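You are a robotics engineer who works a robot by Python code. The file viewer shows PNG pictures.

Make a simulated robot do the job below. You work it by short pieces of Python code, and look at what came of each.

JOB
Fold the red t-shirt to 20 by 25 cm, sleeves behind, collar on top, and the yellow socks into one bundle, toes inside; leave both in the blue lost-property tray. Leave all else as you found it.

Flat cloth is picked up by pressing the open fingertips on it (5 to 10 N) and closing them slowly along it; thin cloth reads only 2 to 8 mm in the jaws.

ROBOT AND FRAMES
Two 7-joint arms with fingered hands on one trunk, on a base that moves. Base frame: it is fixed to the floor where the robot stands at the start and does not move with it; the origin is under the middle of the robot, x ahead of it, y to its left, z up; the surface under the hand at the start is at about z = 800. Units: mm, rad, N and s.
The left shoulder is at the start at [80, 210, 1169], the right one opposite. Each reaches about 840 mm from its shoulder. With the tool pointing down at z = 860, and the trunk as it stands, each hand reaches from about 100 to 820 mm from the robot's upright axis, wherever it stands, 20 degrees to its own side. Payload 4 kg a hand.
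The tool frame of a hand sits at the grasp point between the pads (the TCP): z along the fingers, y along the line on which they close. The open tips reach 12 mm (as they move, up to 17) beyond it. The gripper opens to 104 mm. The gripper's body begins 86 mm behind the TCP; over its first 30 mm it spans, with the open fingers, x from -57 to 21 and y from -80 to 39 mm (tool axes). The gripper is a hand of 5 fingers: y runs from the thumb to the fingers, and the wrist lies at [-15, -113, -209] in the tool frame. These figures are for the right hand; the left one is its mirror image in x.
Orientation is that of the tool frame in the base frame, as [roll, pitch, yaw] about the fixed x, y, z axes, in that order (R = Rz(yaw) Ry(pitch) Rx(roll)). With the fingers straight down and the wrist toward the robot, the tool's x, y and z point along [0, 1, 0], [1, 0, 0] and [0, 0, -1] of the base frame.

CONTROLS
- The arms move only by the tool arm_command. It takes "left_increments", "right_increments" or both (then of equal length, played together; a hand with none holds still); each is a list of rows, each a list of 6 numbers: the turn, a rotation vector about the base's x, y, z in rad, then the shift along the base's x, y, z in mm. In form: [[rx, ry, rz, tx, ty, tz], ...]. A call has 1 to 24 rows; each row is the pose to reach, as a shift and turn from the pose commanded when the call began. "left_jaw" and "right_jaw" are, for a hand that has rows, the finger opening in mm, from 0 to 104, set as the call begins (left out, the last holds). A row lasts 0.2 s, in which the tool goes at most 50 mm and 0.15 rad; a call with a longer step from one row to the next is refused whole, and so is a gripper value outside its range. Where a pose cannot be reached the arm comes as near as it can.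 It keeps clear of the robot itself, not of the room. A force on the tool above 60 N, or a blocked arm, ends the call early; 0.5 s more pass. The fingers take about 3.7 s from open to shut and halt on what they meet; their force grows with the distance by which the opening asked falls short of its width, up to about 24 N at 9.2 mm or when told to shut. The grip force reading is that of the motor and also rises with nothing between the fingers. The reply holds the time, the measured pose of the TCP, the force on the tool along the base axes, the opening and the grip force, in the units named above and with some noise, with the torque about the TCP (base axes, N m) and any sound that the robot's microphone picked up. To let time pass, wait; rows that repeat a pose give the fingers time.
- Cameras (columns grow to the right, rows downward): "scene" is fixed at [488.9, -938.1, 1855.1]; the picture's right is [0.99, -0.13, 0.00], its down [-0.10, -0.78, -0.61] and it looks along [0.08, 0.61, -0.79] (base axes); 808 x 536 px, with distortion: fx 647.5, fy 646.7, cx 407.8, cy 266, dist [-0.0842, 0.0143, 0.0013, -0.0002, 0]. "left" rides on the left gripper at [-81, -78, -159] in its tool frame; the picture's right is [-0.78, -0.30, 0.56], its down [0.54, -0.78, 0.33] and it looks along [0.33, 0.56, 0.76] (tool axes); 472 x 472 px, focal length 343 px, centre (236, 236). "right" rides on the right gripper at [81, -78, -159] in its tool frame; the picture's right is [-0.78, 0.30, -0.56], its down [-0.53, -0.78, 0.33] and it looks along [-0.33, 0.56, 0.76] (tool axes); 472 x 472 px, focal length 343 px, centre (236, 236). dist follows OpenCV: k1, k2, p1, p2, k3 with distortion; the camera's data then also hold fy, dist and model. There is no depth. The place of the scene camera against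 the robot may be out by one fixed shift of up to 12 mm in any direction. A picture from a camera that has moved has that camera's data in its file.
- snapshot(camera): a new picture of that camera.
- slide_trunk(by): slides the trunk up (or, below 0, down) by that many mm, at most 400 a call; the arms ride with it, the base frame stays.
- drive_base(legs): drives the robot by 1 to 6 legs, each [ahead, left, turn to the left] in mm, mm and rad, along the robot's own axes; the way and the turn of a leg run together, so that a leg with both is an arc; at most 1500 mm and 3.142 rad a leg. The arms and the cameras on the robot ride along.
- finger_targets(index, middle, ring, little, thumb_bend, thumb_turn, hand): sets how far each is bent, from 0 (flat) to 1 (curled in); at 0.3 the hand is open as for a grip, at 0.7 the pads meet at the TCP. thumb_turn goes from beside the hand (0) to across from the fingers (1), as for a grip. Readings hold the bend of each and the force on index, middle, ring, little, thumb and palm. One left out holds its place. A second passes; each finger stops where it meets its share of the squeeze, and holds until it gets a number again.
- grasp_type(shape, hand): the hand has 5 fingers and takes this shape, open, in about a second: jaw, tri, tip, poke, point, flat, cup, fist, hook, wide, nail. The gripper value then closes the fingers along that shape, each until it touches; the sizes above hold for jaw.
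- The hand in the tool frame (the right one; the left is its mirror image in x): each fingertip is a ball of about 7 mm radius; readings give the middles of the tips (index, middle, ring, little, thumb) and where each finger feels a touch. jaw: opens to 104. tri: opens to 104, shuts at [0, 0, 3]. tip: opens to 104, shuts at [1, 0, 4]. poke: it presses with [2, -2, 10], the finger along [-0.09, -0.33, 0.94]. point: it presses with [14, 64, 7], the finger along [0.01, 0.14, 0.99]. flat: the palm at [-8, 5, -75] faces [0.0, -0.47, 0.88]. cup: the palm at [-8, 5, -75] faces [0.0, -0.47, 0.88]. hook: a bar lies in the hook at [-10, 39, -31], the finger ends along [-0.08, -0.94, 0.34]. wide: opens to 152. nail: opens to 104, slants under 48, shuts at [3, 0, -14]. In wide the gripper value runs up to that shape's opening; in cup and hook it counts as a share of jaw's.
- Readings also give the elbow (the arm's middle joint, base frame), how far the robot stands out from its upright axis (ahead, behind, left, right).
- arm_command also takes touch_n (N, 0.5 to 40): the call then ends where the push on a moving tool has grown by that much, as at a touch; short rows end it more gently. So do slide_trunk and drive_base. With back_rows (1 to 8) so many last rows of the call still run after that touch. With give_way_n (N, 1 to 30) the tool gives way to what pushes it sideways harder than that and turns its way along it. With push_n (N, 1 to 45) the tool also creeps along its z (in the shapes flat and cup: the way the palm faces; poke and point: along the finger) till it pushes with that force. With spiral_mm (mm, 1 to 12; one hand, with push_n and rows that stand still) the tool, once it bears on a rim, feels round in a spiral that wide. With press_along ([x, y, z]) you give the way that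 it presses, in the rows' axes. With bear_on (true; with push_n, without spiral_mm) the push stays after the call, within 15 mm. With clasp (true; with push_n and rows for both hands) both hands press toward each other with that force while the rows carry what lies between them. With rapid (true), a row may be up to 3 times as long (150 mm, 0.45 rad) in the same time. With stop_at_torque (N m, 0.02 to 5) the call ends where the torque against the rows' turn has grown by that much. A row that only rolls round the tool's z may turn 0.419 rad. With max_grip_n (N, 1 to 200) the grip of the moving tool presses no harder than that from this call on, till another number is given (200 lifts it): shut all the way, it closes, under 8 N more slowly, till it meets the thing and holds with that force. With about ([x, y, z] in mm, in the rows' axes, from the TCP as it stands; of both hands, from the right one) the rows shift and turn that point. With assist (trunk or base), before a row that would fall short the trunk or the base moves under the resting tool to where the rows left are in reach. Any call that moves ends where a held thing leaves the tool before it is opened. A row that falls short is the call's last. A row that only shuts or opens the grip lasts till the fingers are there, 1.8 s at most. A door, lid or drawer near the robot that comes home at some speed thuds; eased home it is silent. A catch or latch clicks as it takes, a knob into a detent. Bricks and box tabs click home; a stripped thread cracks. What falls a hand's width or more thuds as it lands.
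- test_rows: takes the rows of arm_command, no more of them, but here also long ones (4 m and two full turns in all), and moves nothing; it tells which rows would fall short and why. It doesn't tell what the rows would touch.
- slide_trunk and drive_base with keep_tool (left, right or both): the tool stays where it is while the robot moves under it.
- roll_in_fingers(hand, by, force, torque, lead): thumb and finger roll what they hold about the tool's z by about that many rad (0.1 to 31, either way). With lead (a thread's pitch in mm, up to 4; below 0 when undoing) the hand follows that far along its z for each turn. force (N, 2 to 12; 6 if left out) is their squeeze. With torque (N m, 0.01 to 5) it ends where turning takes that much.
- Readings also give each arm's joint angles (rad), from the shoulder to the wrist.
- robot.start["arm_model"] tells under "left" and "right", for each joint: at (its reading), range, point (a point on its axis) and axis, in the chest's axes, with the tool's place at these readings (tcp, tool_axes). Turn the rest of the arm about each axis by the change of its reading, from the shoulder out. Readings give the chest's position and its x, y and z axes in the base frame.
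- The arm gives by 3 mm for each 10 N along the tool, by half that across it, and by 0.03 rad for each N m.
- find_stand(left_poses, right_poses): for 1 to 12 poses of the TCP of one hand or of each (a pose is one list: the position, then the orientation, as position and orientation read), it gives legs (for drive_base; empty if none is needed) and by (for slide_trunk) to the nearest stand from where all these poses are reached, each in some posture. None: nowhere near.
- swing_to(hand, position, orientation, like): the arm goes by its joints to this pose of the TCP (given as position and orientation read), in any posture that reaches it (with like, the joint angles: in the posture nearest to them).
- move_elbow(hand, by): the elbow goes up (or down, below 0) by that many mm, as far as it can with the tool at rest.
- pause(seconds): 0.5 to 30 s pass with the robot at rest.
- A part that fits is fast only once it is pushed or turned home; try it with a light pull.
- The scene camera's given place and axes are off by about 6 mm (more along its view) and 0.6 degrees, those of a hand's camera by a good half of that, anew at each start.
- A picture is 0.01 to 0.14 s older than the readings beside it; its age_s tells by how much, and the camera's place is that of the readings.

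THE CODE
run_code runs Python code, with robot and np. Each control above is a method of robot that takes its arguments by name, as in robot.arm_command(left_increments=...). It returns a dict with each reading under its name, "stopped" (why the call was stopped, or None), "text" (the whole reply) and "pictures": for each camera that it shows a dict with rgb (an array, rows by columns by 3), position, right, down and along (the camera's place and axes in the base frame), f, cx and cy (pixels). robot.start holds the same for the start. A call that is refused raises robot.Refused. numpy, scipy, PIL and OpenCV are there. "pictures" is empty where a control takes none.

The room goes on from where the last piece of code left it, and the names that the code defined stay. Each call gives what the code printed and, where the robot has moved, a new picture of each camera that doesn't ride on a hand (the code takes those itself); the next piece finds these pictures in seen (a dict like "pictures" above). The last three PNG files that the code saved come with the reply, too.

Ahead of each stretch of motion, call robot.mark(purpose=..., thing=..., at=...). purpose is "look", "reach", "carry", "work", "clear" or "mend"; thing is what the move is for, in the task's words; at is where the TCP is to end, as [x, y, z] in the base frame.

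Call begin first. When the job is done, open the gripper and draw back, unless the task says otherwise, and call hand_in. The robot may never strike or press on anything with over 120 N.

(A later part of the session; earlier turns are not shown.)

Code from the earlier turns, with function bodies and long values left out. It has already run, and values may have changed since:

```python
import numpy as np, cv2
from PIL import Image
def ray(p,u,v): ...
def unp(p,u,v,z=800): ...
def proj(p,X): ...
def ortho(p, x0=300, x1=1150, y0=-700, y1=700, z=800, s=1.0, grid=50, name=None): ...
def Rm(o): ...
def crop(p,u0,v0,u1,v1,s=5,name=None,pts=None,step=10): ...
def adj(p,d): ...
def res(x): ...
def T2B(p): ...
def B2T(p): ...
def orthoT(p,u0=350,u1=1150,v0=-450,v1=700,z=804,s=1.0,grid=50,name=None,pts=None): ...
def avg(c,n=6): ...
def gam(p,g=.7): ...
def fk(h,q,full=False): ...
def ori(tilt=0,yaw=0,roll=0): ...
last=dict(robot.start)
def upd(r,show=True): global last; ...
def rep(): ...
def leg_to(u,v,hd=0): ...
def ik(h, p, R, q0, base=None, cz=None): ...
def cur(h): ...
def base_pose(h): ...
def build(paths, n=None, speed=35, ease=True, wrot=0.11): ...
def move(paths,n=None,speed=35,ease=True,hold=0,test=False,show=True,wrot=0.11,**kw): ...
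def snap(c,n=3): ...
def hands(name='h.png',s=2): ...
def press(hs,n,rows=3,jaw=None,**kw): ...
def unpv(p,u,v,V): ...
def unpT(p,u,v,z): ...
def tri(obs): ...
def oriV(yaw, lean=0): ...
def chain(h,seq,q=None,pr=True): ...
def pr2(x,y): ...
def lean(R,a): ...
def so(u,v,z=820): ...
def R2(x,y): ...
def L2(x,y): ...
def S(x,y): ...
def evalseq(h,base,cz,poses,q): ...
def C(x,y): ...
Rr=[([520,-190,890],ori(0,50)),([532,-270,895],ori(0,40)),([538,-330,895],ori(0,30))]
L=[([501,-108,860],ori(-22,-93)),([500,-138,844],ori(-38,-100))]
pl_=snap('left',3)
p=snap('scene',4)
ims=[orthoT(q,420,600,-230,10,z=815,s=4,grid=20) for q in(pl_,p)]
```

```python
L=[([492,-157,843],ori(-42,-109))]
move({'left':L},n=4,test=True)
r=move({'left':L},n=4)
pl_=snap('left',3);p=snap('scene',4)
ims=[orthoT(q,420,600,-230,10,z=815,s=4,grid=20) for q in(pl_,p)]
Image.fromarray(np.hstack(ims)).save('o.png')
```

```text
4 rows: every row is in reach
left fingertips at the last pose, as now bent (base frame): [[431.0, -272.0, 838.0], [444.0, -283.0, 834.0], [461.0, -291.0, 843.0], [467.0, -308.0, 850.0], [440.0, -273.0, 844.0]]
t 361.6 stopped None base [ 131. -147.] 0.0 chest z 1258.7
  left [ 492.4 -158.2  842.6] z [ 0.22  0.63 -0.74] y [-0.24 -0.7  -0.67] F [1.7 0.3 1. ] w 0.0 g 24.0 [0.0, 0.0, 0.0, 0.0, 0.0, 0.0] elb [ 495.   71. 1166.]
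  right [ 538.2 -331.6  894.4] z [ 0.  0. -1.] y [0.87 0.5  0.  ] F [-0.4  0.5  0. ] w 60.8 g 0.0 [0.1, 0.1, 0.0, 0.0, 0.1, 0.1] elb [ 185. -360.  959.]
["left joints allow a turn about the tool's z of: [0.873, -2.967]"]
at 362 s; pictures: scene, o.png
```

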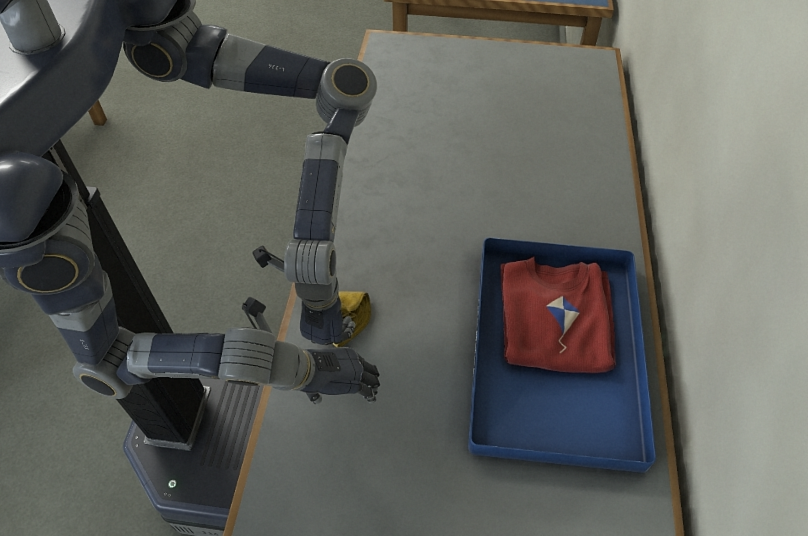

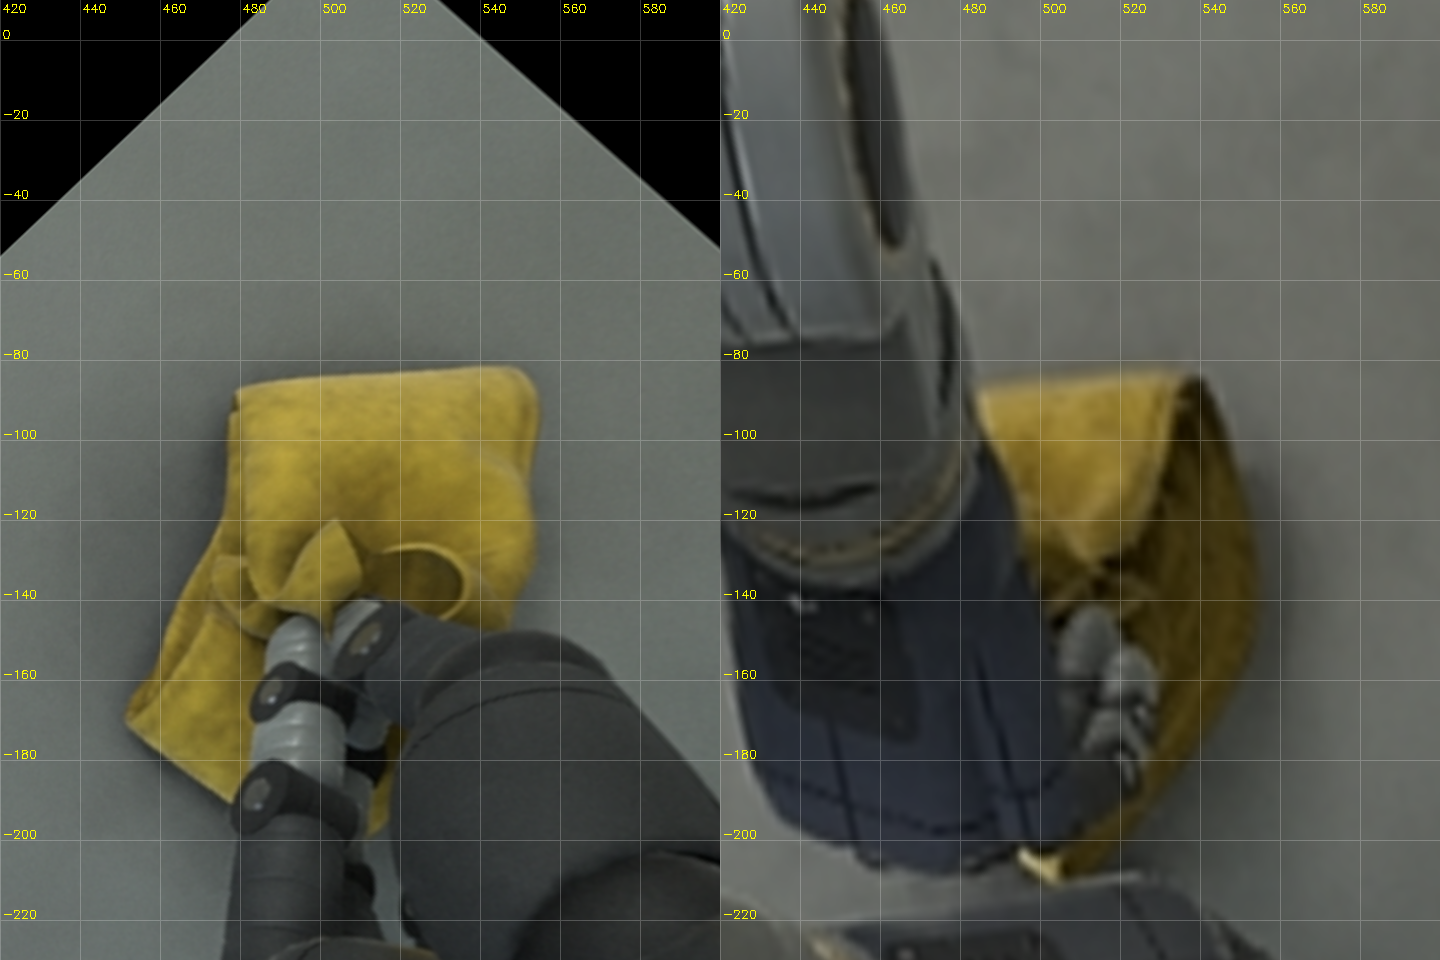

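```python
robot.mark(purpose='clear',thing='yellow socks',at=list(T2B([500,-100,900])))
r=move({'left':[([490,-162,848],None)]},n=2,hold=2,left_jaw=24,show=False)
r=move({'left':[([488,-167,866],ori(-37,-108)),([496,-135,895],ori(-16,-100)),([502,-95,895],ori(0,-90))]},speed=25)
pl_=snap('left',3);p=snap('scene',4)
hands('h.png')
crop(p,280,250,420,380,8,'c.png')
```

```text
["left joints allow a turn about the tool's z of: [0.873, -2.967]"]
t 365.3 stopped None base [ 131. -147.] 0.0 chest z 1258.8
  left [502.3 -95.  895.1] z [-0. -0. -1.] y [-0. -1.  0.] F [-1.7  1.1 -2. ] w 23.0 g 0.1 [0.1, 0.0, 0.2, 0.0, 0.0, 0.0] elb [ 364.  278. 1120.]
  right [ 538.3 -330.7  894.4] z [ 0. -0. -1.] y [0.87 0.5  0.  ] F [-0.2  0.4 -0.4] w 60.8 g 0.0 [0.0, 0.0, 0.0, 0.0, 0.1, 0.1] elb [ 185. -360.  959.]
["left joints allow a turn about the tool's z of: [2.793, -2.269]"]
at 365 s; pictures: scene, h.png, c.png
```

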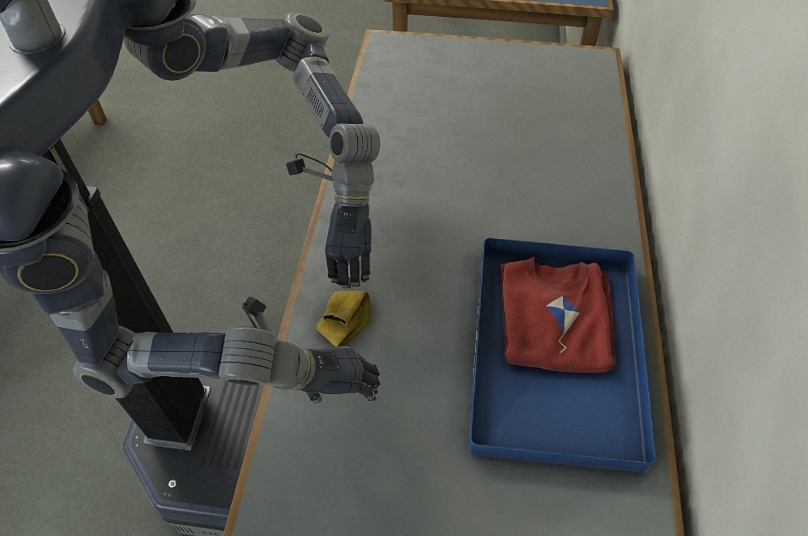

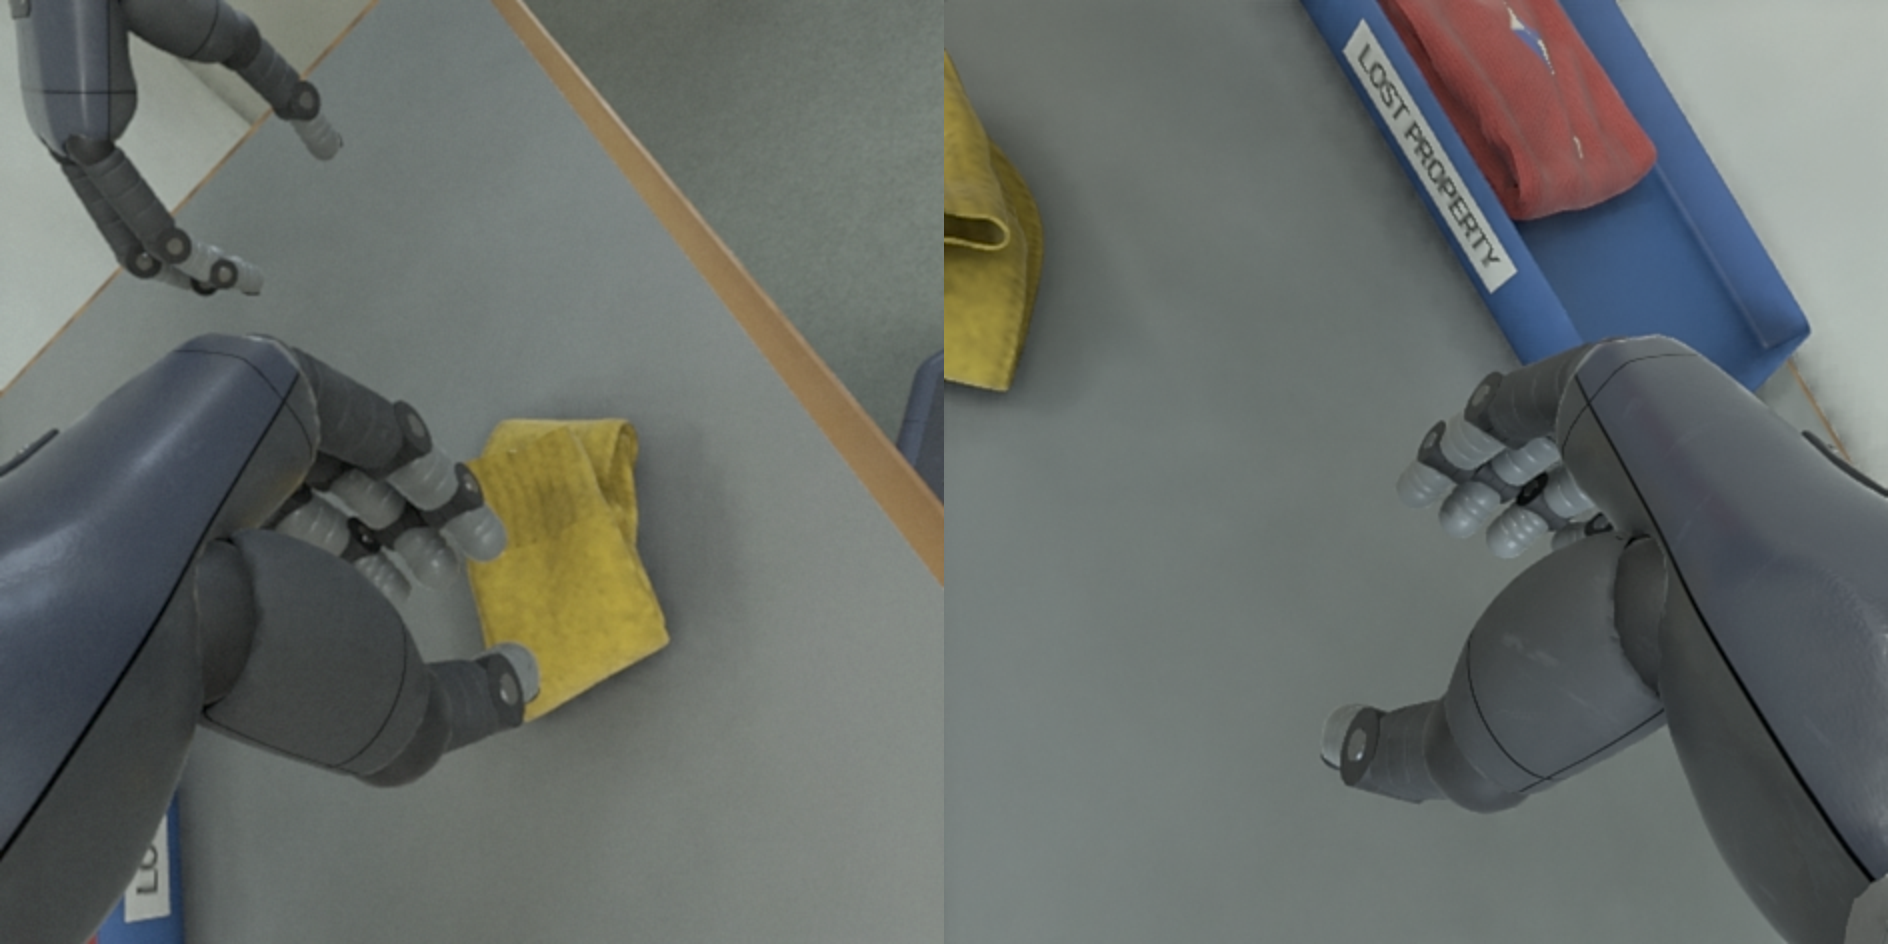

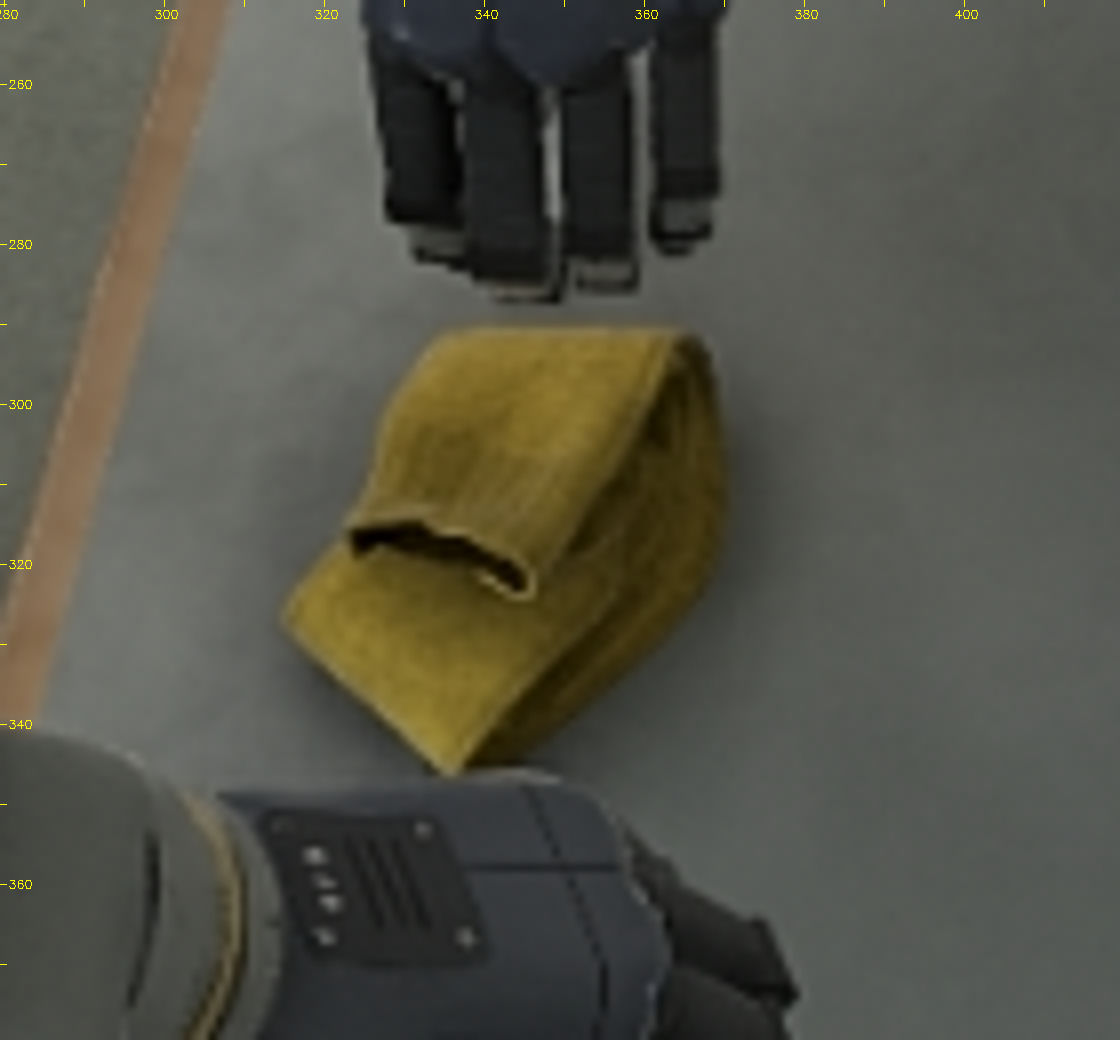

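```python
def C(x,y): return (p,280+x/8-.4,250+y/8-.4)
for n,o in {'cuff near':[C(348,525),L2(567,427)],'fold1 near':[C(282,615),L2(634,425)],'fold1 far':[C(452,775),L2(495,422)],'fold2 near':[C(445,332),L2(668,640)],'fold2 far':[C(685,332),L2(525,720)]}.items():
    X,e=tri(o);print(n,X.round(),np.round(e,1).tolist())
ims=[orthoT(q,420,600,-230,-50,z=805,s=4,grid=20) for q in(pl_,p)]
Image.fromarray(np.hstack(ims)).save('o.png')
L=[([500,20,925],ori(0,-62)),([500,110,940],ori(0,-45)),([500,125,940],ori(0,-42))]
Rr=[([522,-225,900],ori(0,2)),([508,-143,872],ori(0,-18)),([508,-142,814],ori(0,-18))]
move({'left':L,'right':Rr},speed=30,test=True)
for tg,tl in(([850,-293,818],0),([880,-293,818],0),([880,-293,818],8)):
    move({'left':L+[L[-1]]*3,'right':Rr+[([508,-142,900],None),([tg[0],tg[1],900],ori(tl,-2)),(tg,None)]},speed=70,wrot=.2,test=True)
```

```text
cuff near [ 471. -163.  842.] [[-0.7, 0.1], [-1.1, 1.4]]
fold1 near [ 453. -169.  808.] [[-0.4, 0.0], [-0.6, 0.8]]
fold1 far [ 504. -209.  813.] [[0.8, -0.2], [1.0, -1.2]]
fold2 near [478. -85. 811.] [[0.4, -0.1], [0.7, -0.8]]
fold2 far [538. -82. 817.] [[0.6, -0.4], [1.1, -1.6]]
12 rows: every row is in reach
left fingertips at the last pose, as now bent (base frame): [[521.0, -25.0, 936.0], [535.0, -15.0, 936.0], [549.0, -6.0, 939.0], [563.0, 0.0, 952.0], [504.0, 11.0, 937.0]]
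right fingertips at the last pose, as now bent (base frame): [[490.0, -281.0, 810.0], [481.0, -295.0, 810.0], [472.0, -309.0, 814.0], [466.0, -324.0, 826.0], [424.0, -245.0, 811.0]]
15 rows: every row is in reach
left fingertips at the last pose, as now bent (base frame): [[521.0, -25.0, 936.0], [535.0, -15.0, 936.0], [549.0, -6.0, 939.0], [563.0, 0.0, 952.0], [504.0, 11.0, 937.0]]
right fingertips at the last pose, as now bent (base frame): [[786.0, -503.0, 814.0], [781.0, -519.0, 814.0], [776.0, -535.0, 818.0], [775.0, -551.0, 830.0], [712.0, -487.0, 815.0]]
16 rows: right hand would fall short: row 16 (row 16: joint 4 at its end (1 is at the shoulder); short by 6.0 mm and 0.0 rad; the last pose is in reach with the trunk moved by -50.0 mm; with assist the robot looks for a place from which the rows are in reach)
left fingertips at the last pose, as now bent (base frame): [[521.0, -25.0, 936.0], [535.0, -15.0, 936.0], [549.0, -6.0, 939.0], [563.0, 0.0, 952.0], [504.0, 11.0, 937.0]]
right fingertips at the last pose, as now bent (base frame): [[815.0, -511.0, 814.0], [810.0, -527.0, 814.0], [805.0, -542.0, 818.0], [804.0, -559.0, 830.0], [741.0, -495.0, 815.0]]
16 rows: every row is in reach
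left fingertips at the last pose, as now bent (base frame): [[521.0, -25.0, 936.0], [535.0, -15.0, 936.0], [549.0, -6.0, 939.0], [563.0, 0.0, 952.0], [504.0, 11.0, 937.0]]
right fingertips at the last pose, as now bent (base frame): [[815.0, -511.0, 819.0], [810.0, -527.0, 819.0], [805.0, -542.0, 823.0], [802.0, -558.0, 836.0], [742.0, -495.0, 810.0]]
at 365 s; pictures: scene, o.png
```

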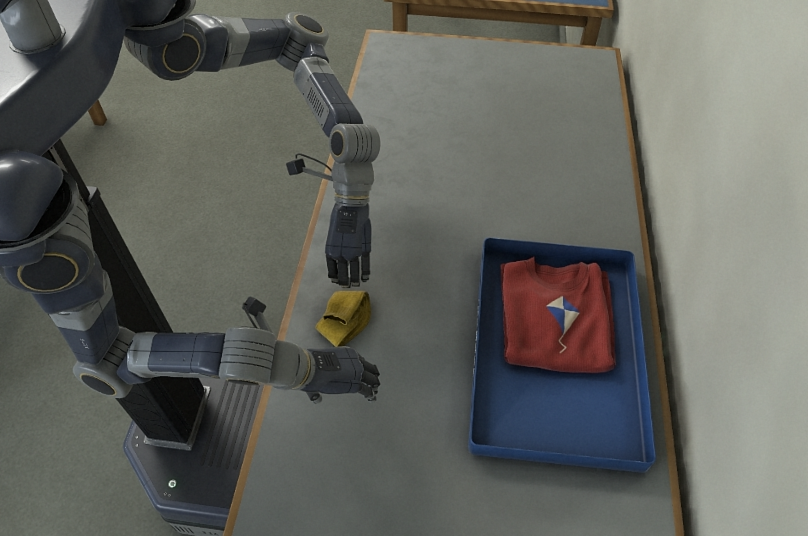

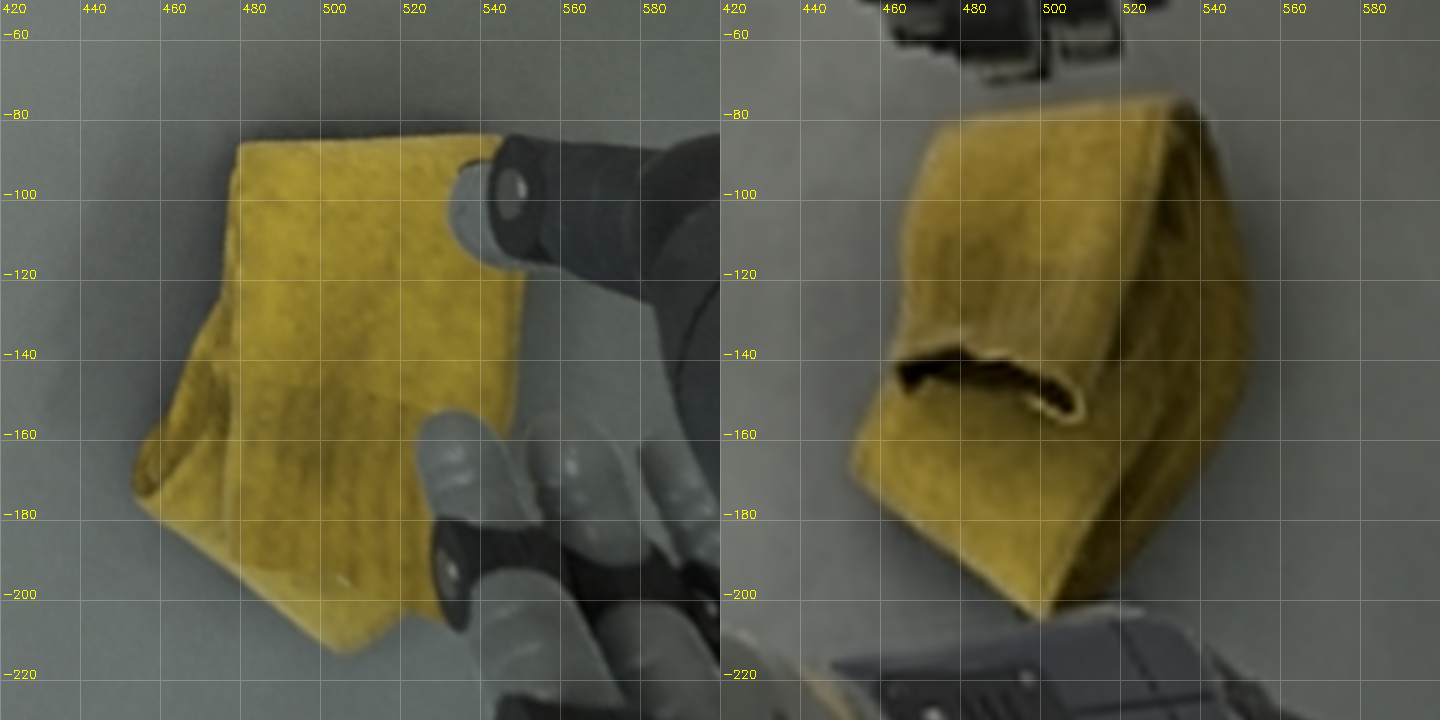

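```python
robot.mark(purpose='reach',thing='bundle of yellow socks',at=list(T2B([508,-140,814])))
L=[([500,20,925],ori(0,-62)),([500,110,940],ori(0,-45)),([500,125,940],ori(0,-42))]
Rr=[([522,-225,900],ori(0,2)),([508,-141,876],ori(-0.5,-18)),([508,-140,815],ori(-0.5,-18))]
r=move({'left':L,'right':Rr},speed=26,right_jaw=100)
hands('h.png')
print(last['right_fingertips'])
```

```text
t 369.0 stopped None base [ 131. -147.] 0.0 chest z 1258.9
  left [500.6 124.6 939.4] z [-0.   -0.01 -1.  ] y [ 0.74 -0.67  0.  ] F [-1.6  2.1 -0.4] w 23.0 g 0.0 [0.0, 0.1, 0.0, 0.0, 0.1, 0.1] elb [ 152.  337. 1157.]
  right [ 508.  -140.5  814.6] z [-0.01 -0.   -1.  ] y [ 0.95 -0.31 -0.01] F [-1.9 -0.8  1.1] w 96.6 g 0.0 [0.0, 0.0, 0.0, 0.1, 0.0, 0.1] elb [ 214. -351.  958.]
["left joints allow a turn about the tool's z of: [3.142, -1.745]", "right joints allow a turn about the tool's z of: [2.443, -4.538]"]
[[5.8, 56.8, 2.5], [-10.9, 57.3, 4.6], [-28.7, 57.7, -0.2], [-43.0, 53.9, -19.0], [-0.3, -56.9, 1.8]]
at 369 s; pictures: scene, h.png
```

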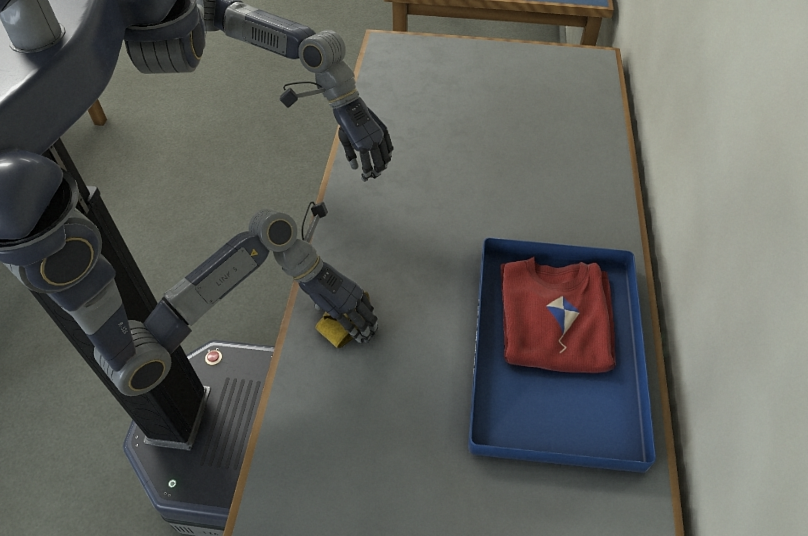

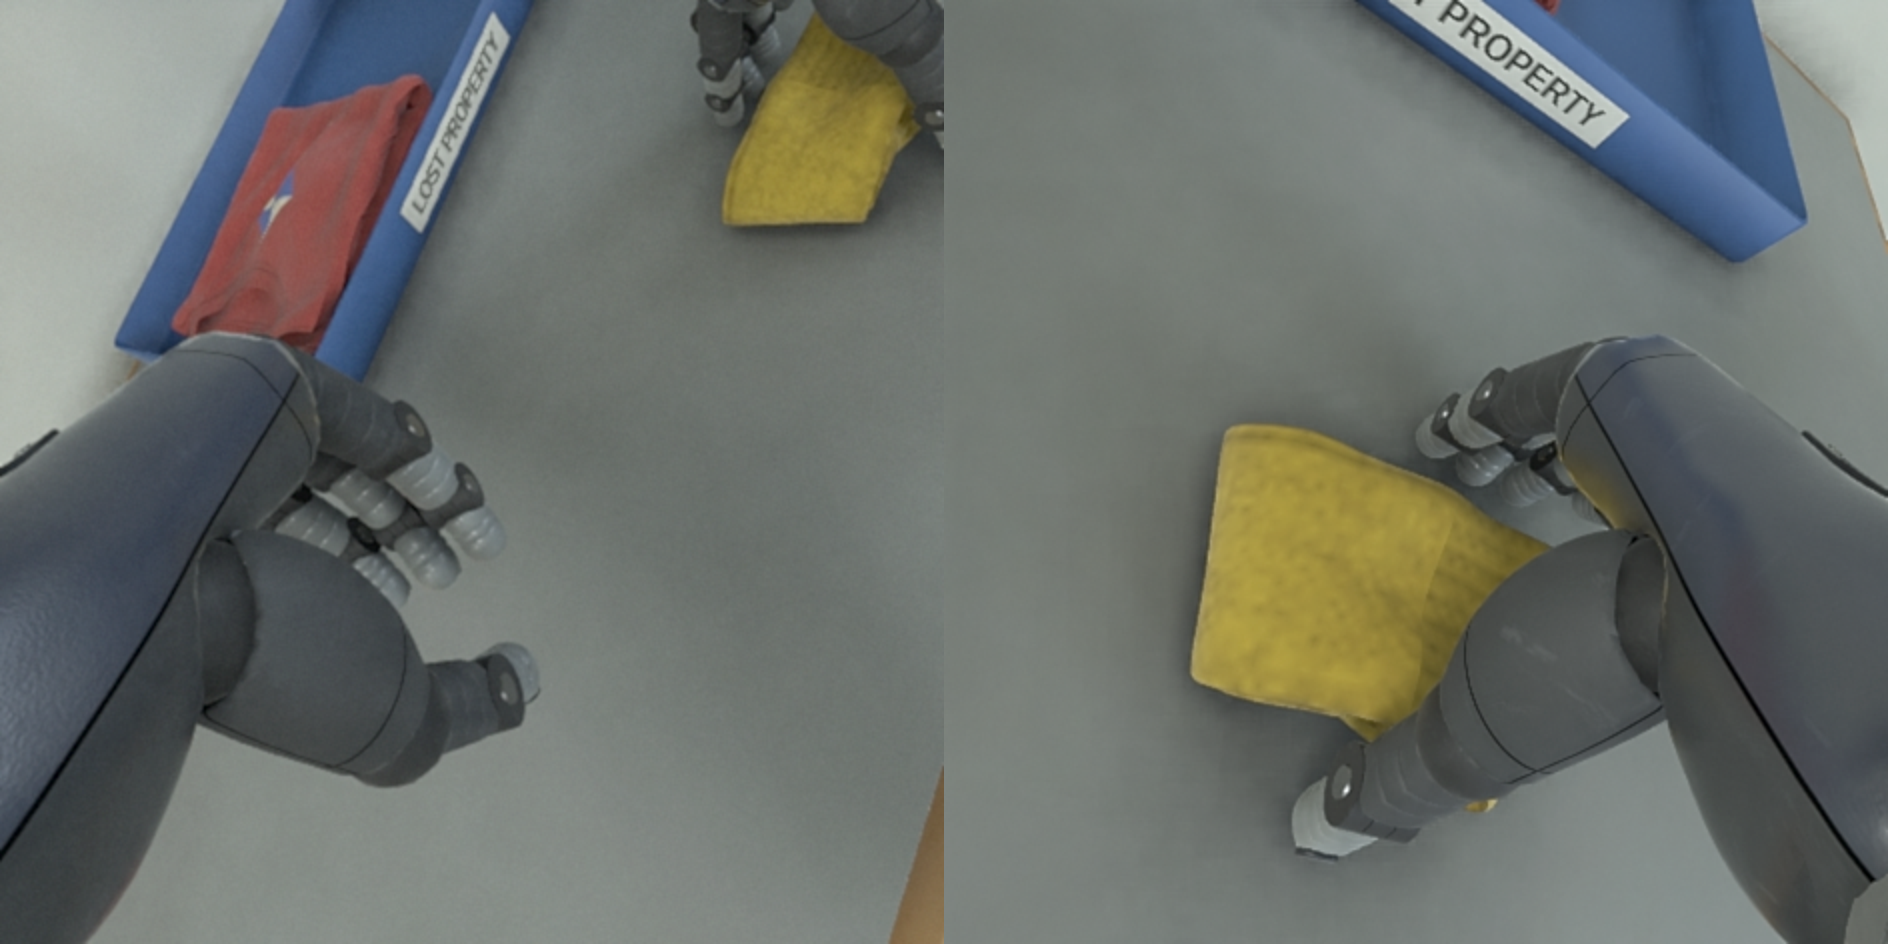

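```python
r=move({'right':[([508,-140,813.6],None)]},n=2,hold=12,right_jaw=20)
print(last['right_fingertips'])
hands('h.png')
crop(snap('scene',3),280,250,420,380,8,'c.png')
```

```text
t 373.2 stopped None base [ 131. -147.] 0.0 chest z 1258.9
  left [500.5 124.7 939.3] z [-0.   -0.01 -1.  ] y [ 0.74 -0.67  0.  ] F [-1.5  2.  -0.4] w 23.0 g 0.2 [0.1, 0.0, 0.0, 0.0, 0.0, 0.1] elb [ 152.  337. 1157.]
  right [ 507.9 -140.   814.2] z [-0.01 -0.   -1.  ] y [ 0.95 -0.31 -0.01] F [-0.9 -0.4  2.4] w 10.9 g 0.2 [0.0, 0.1, 0.0, 0.0, 0.0, 0.0] elb [ 215. -350.  959.]
["right joints allow a turn about the tool's z of: [2.443, -4.538]"]
[[5.8, 12.2, 4.1], [-10.8, 10.9, 4.4], [-28.4, 5.7, 0.0], [-42.7, 7.3, -12.2], [0.5, -15.1, 2.8]]
at 374 s; pictures: scene, h.png, c.png
```

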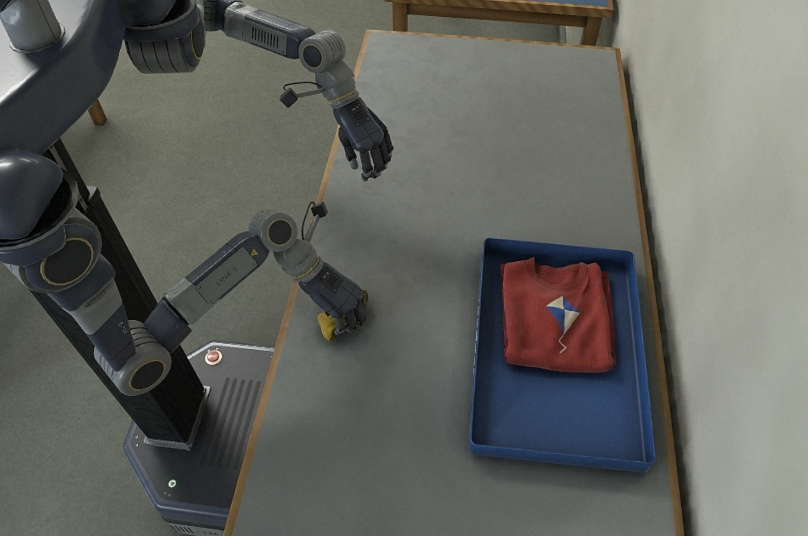

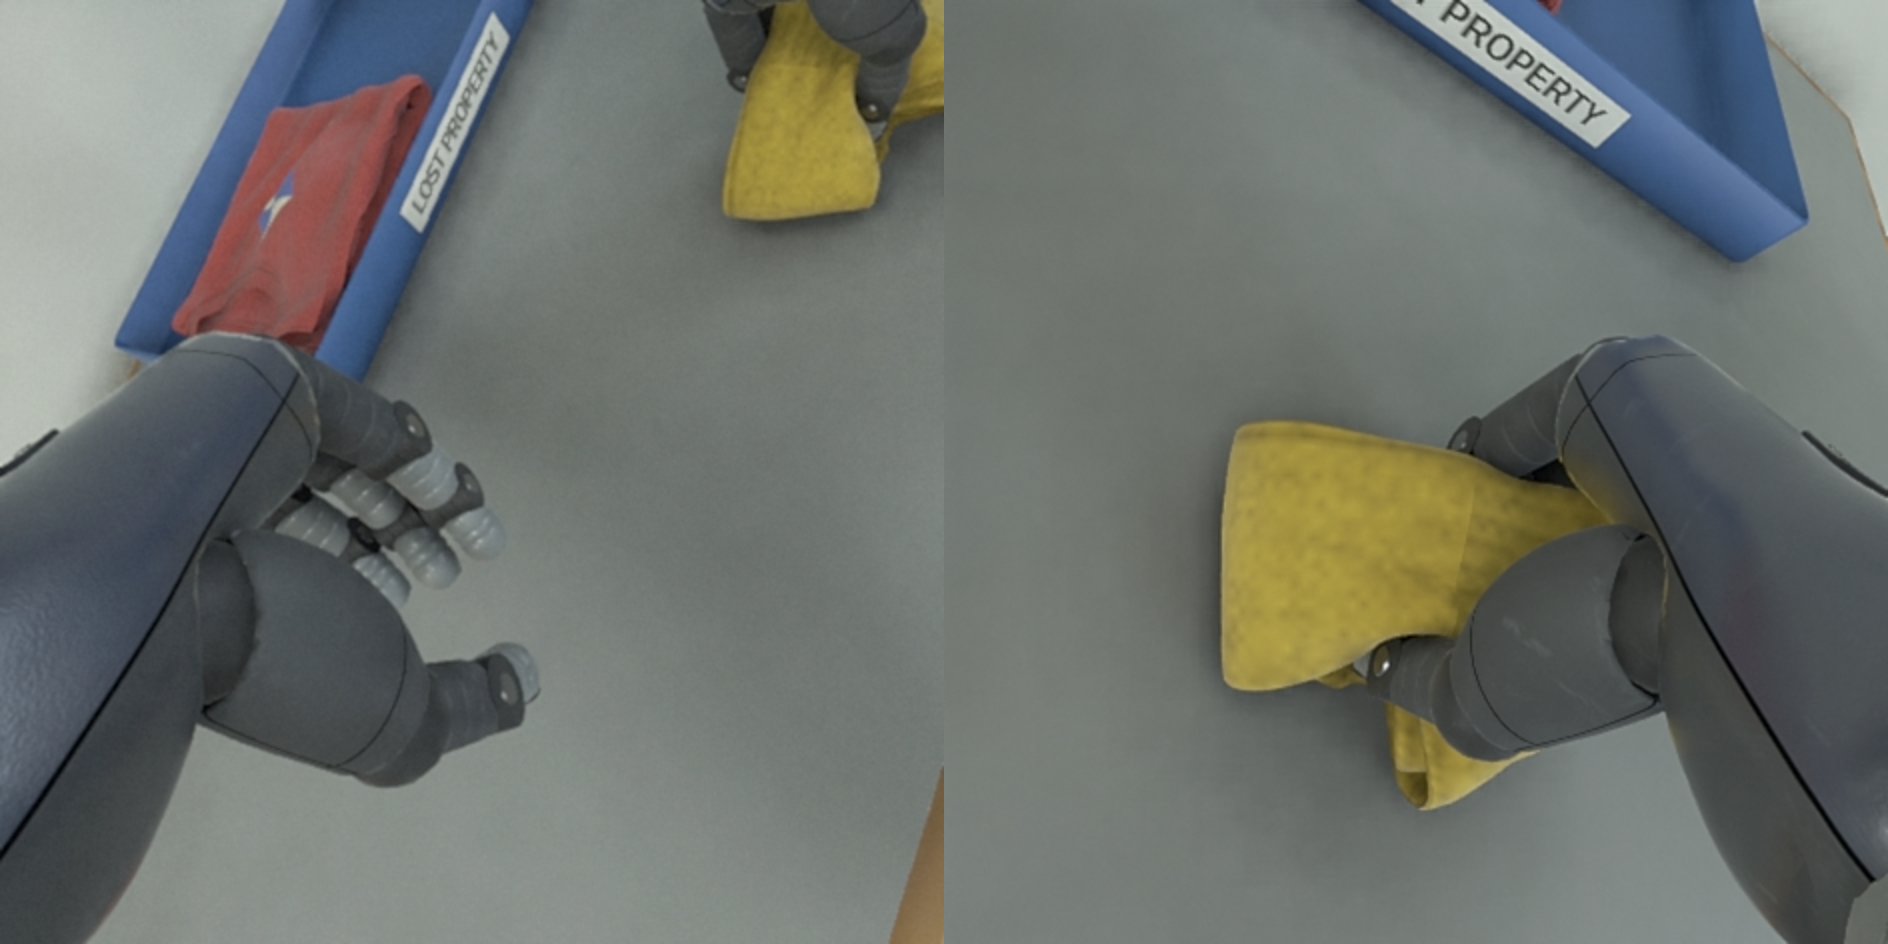

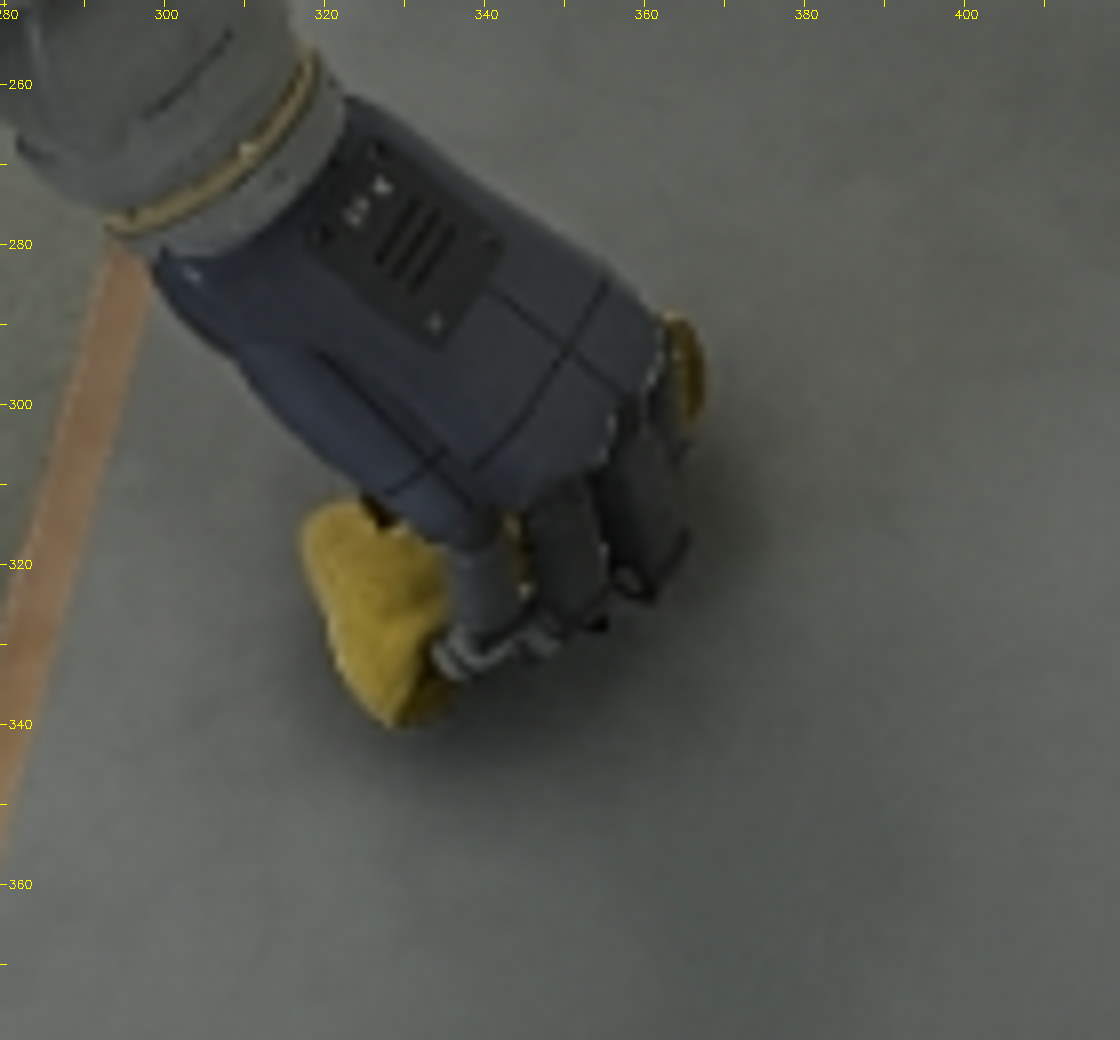

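```python
robot.mark(purpose='carry',thing='bundle of yellow socks, into the blue tray',at=list(T2B([856,-295,820])))
r=move({'right':[([510,-141,835],None),([530,-151,868],ori(-0.5,-16))]},n=6)
hands('h.png')
crop(snap('scene',3),280,250,420,380,8,'c.png')
```

```text
t 375.2 stopped None base [ 131. -147.] 0.0 chest z 1259.2
  left [500.6 124.3 939.9] z [-0.   -0.01 -1.  ] y [ 0.74 -0.67  0.  ] F [-1.8  1.7 -1. ] w 23.0 g 0.1 [0.0, 0.0, 0.0, 0.0, 0.1, 0.0] elb [ 152.  337. 1157.]
  right [ 530.2 -150.9  868. ] z [-0.01  0.   -1.  ] y [ 0.96 -0.28 -0.01] F [-1.6  0.8 -1.4] w 6.4 g 0.7 [0.0, 0.0, 0.0, 0.0, 0.0, 0.0] elb [ 223. -332.  960.]
["right joints allow a turn about the tool's z of: [2.618, -4.538]"]
at 375 s; pictures: scene, h.png, c.png
```

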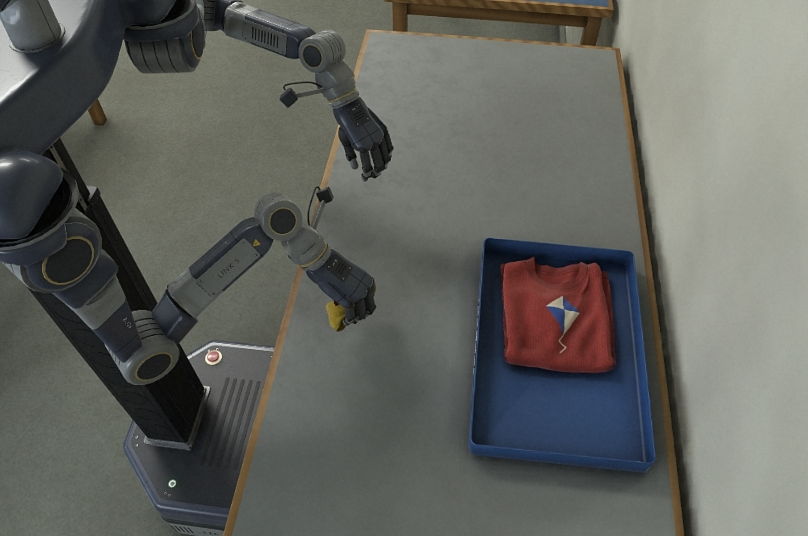

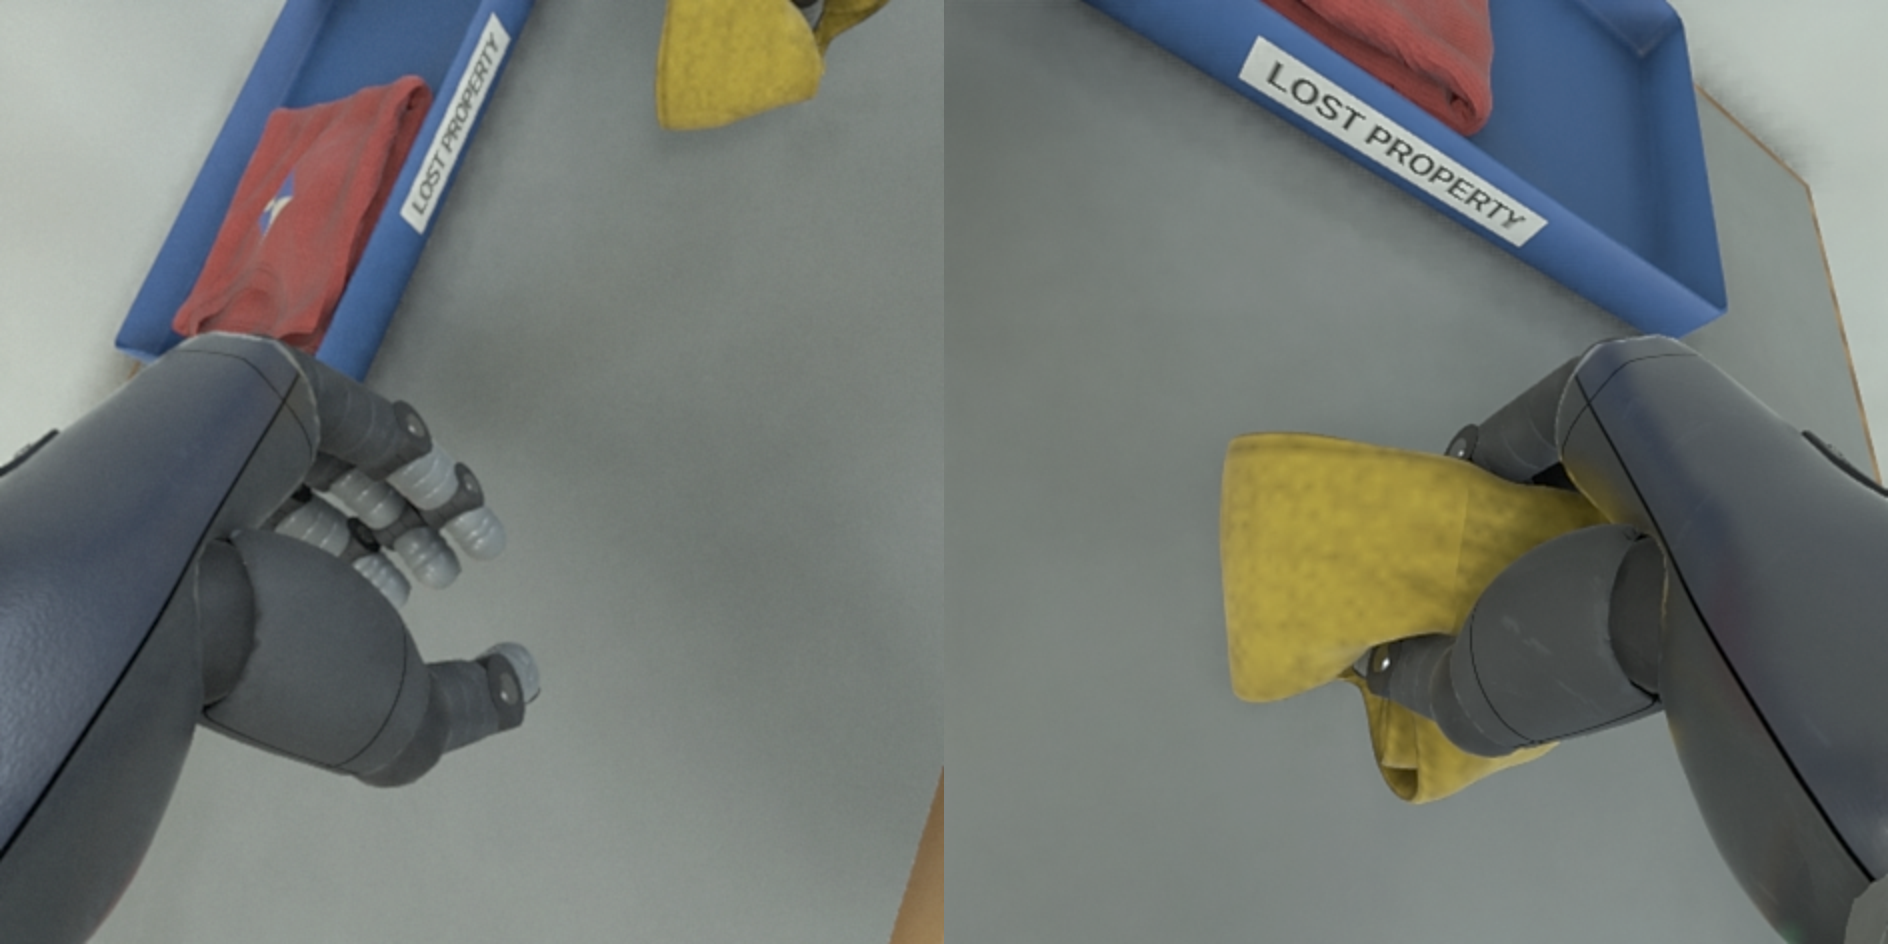

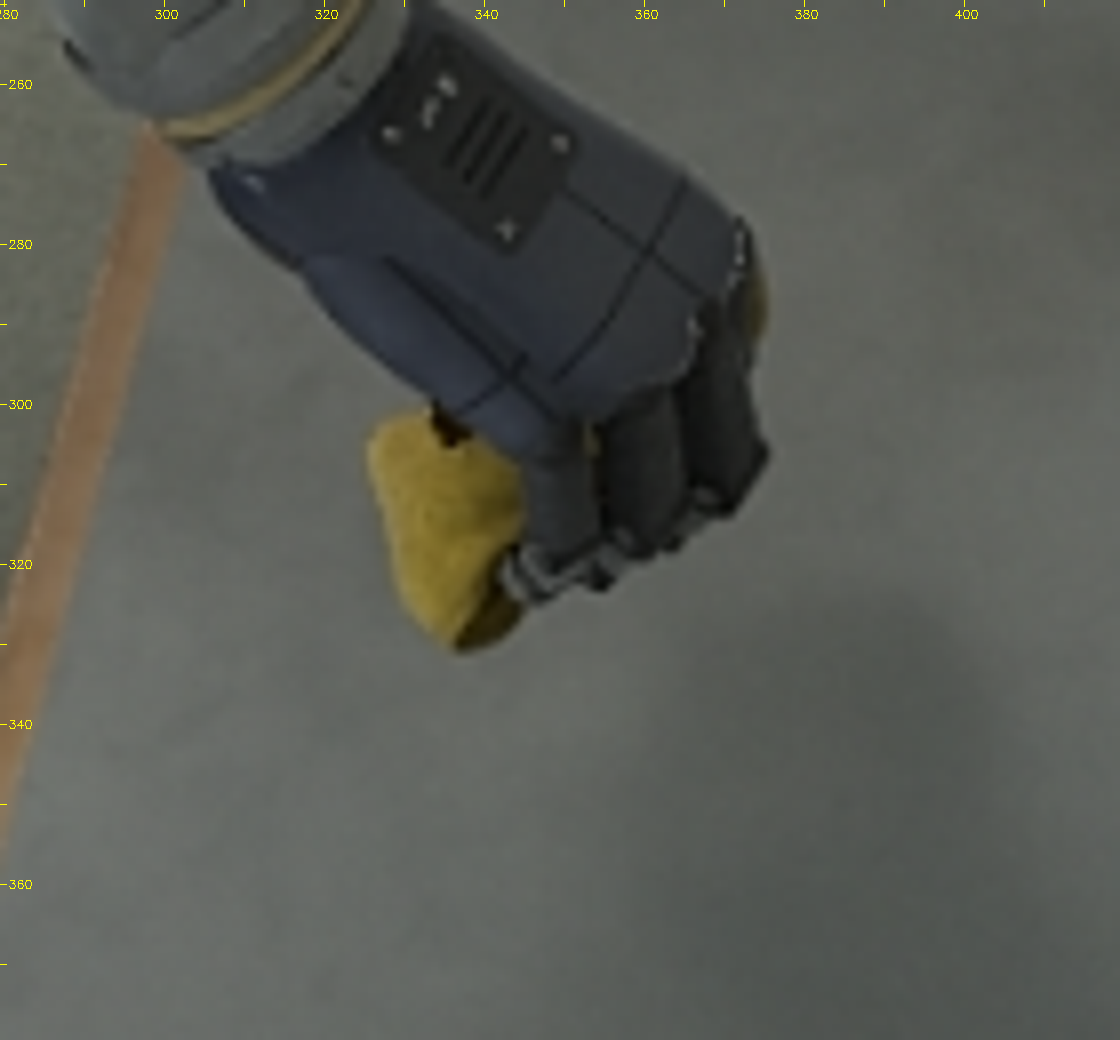

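```python
Rr=[([640,-205,900],ori(0,-11)),([790,-275,902],ori(1.5,-5)),([853,-294,880],ori(2.5,-2)),([856,-295,820],ori(2.5,-2))]
move({'right':Rr},speed=28,test=True)
r=move({'right':Rr},speed=28)
hands('h.png')
```

```text
18 rows: every row is in reach
right fingertips at the last pose, as now bent (base frame): [[765.0, -499.0, 816.0], [761.0, -515.0, 817.0], [750.0, -530.0, 819.0], [747.0, -544.0, 832.0], [740.0, -498.0, 816.0]]
t 379.2 stopped None base [ 131. -147.] 0.0 chest z 1259.0
  left [500.1 124.4 940.1] z [-0.   -0.01 -1.  ] y [ 0.74 -0.67  0.  ] F [-1.7 -1.  -0.5] w 23.0 g 0.1 [0.0, 0.0, 0.1, 0.1, 0.0, 0.0] elb [ 150.  337. 1158.]
  right [ 857.1 -294.9  819.8] z [ 0.05 -0.   -1.  ] y [ 1.   -0.04  0.05] F [-1.6 -0.3  2.2] w 6.4 g 0.2 [0.0, 0.0, 0.0, 0.0, 0.1, 0.1] elb [ 432. -307. 1062.]
["right joints allow a turn about the tool's z of: [0.524, -0.524]"]
at 379 s; pictures: scene, h.png
```

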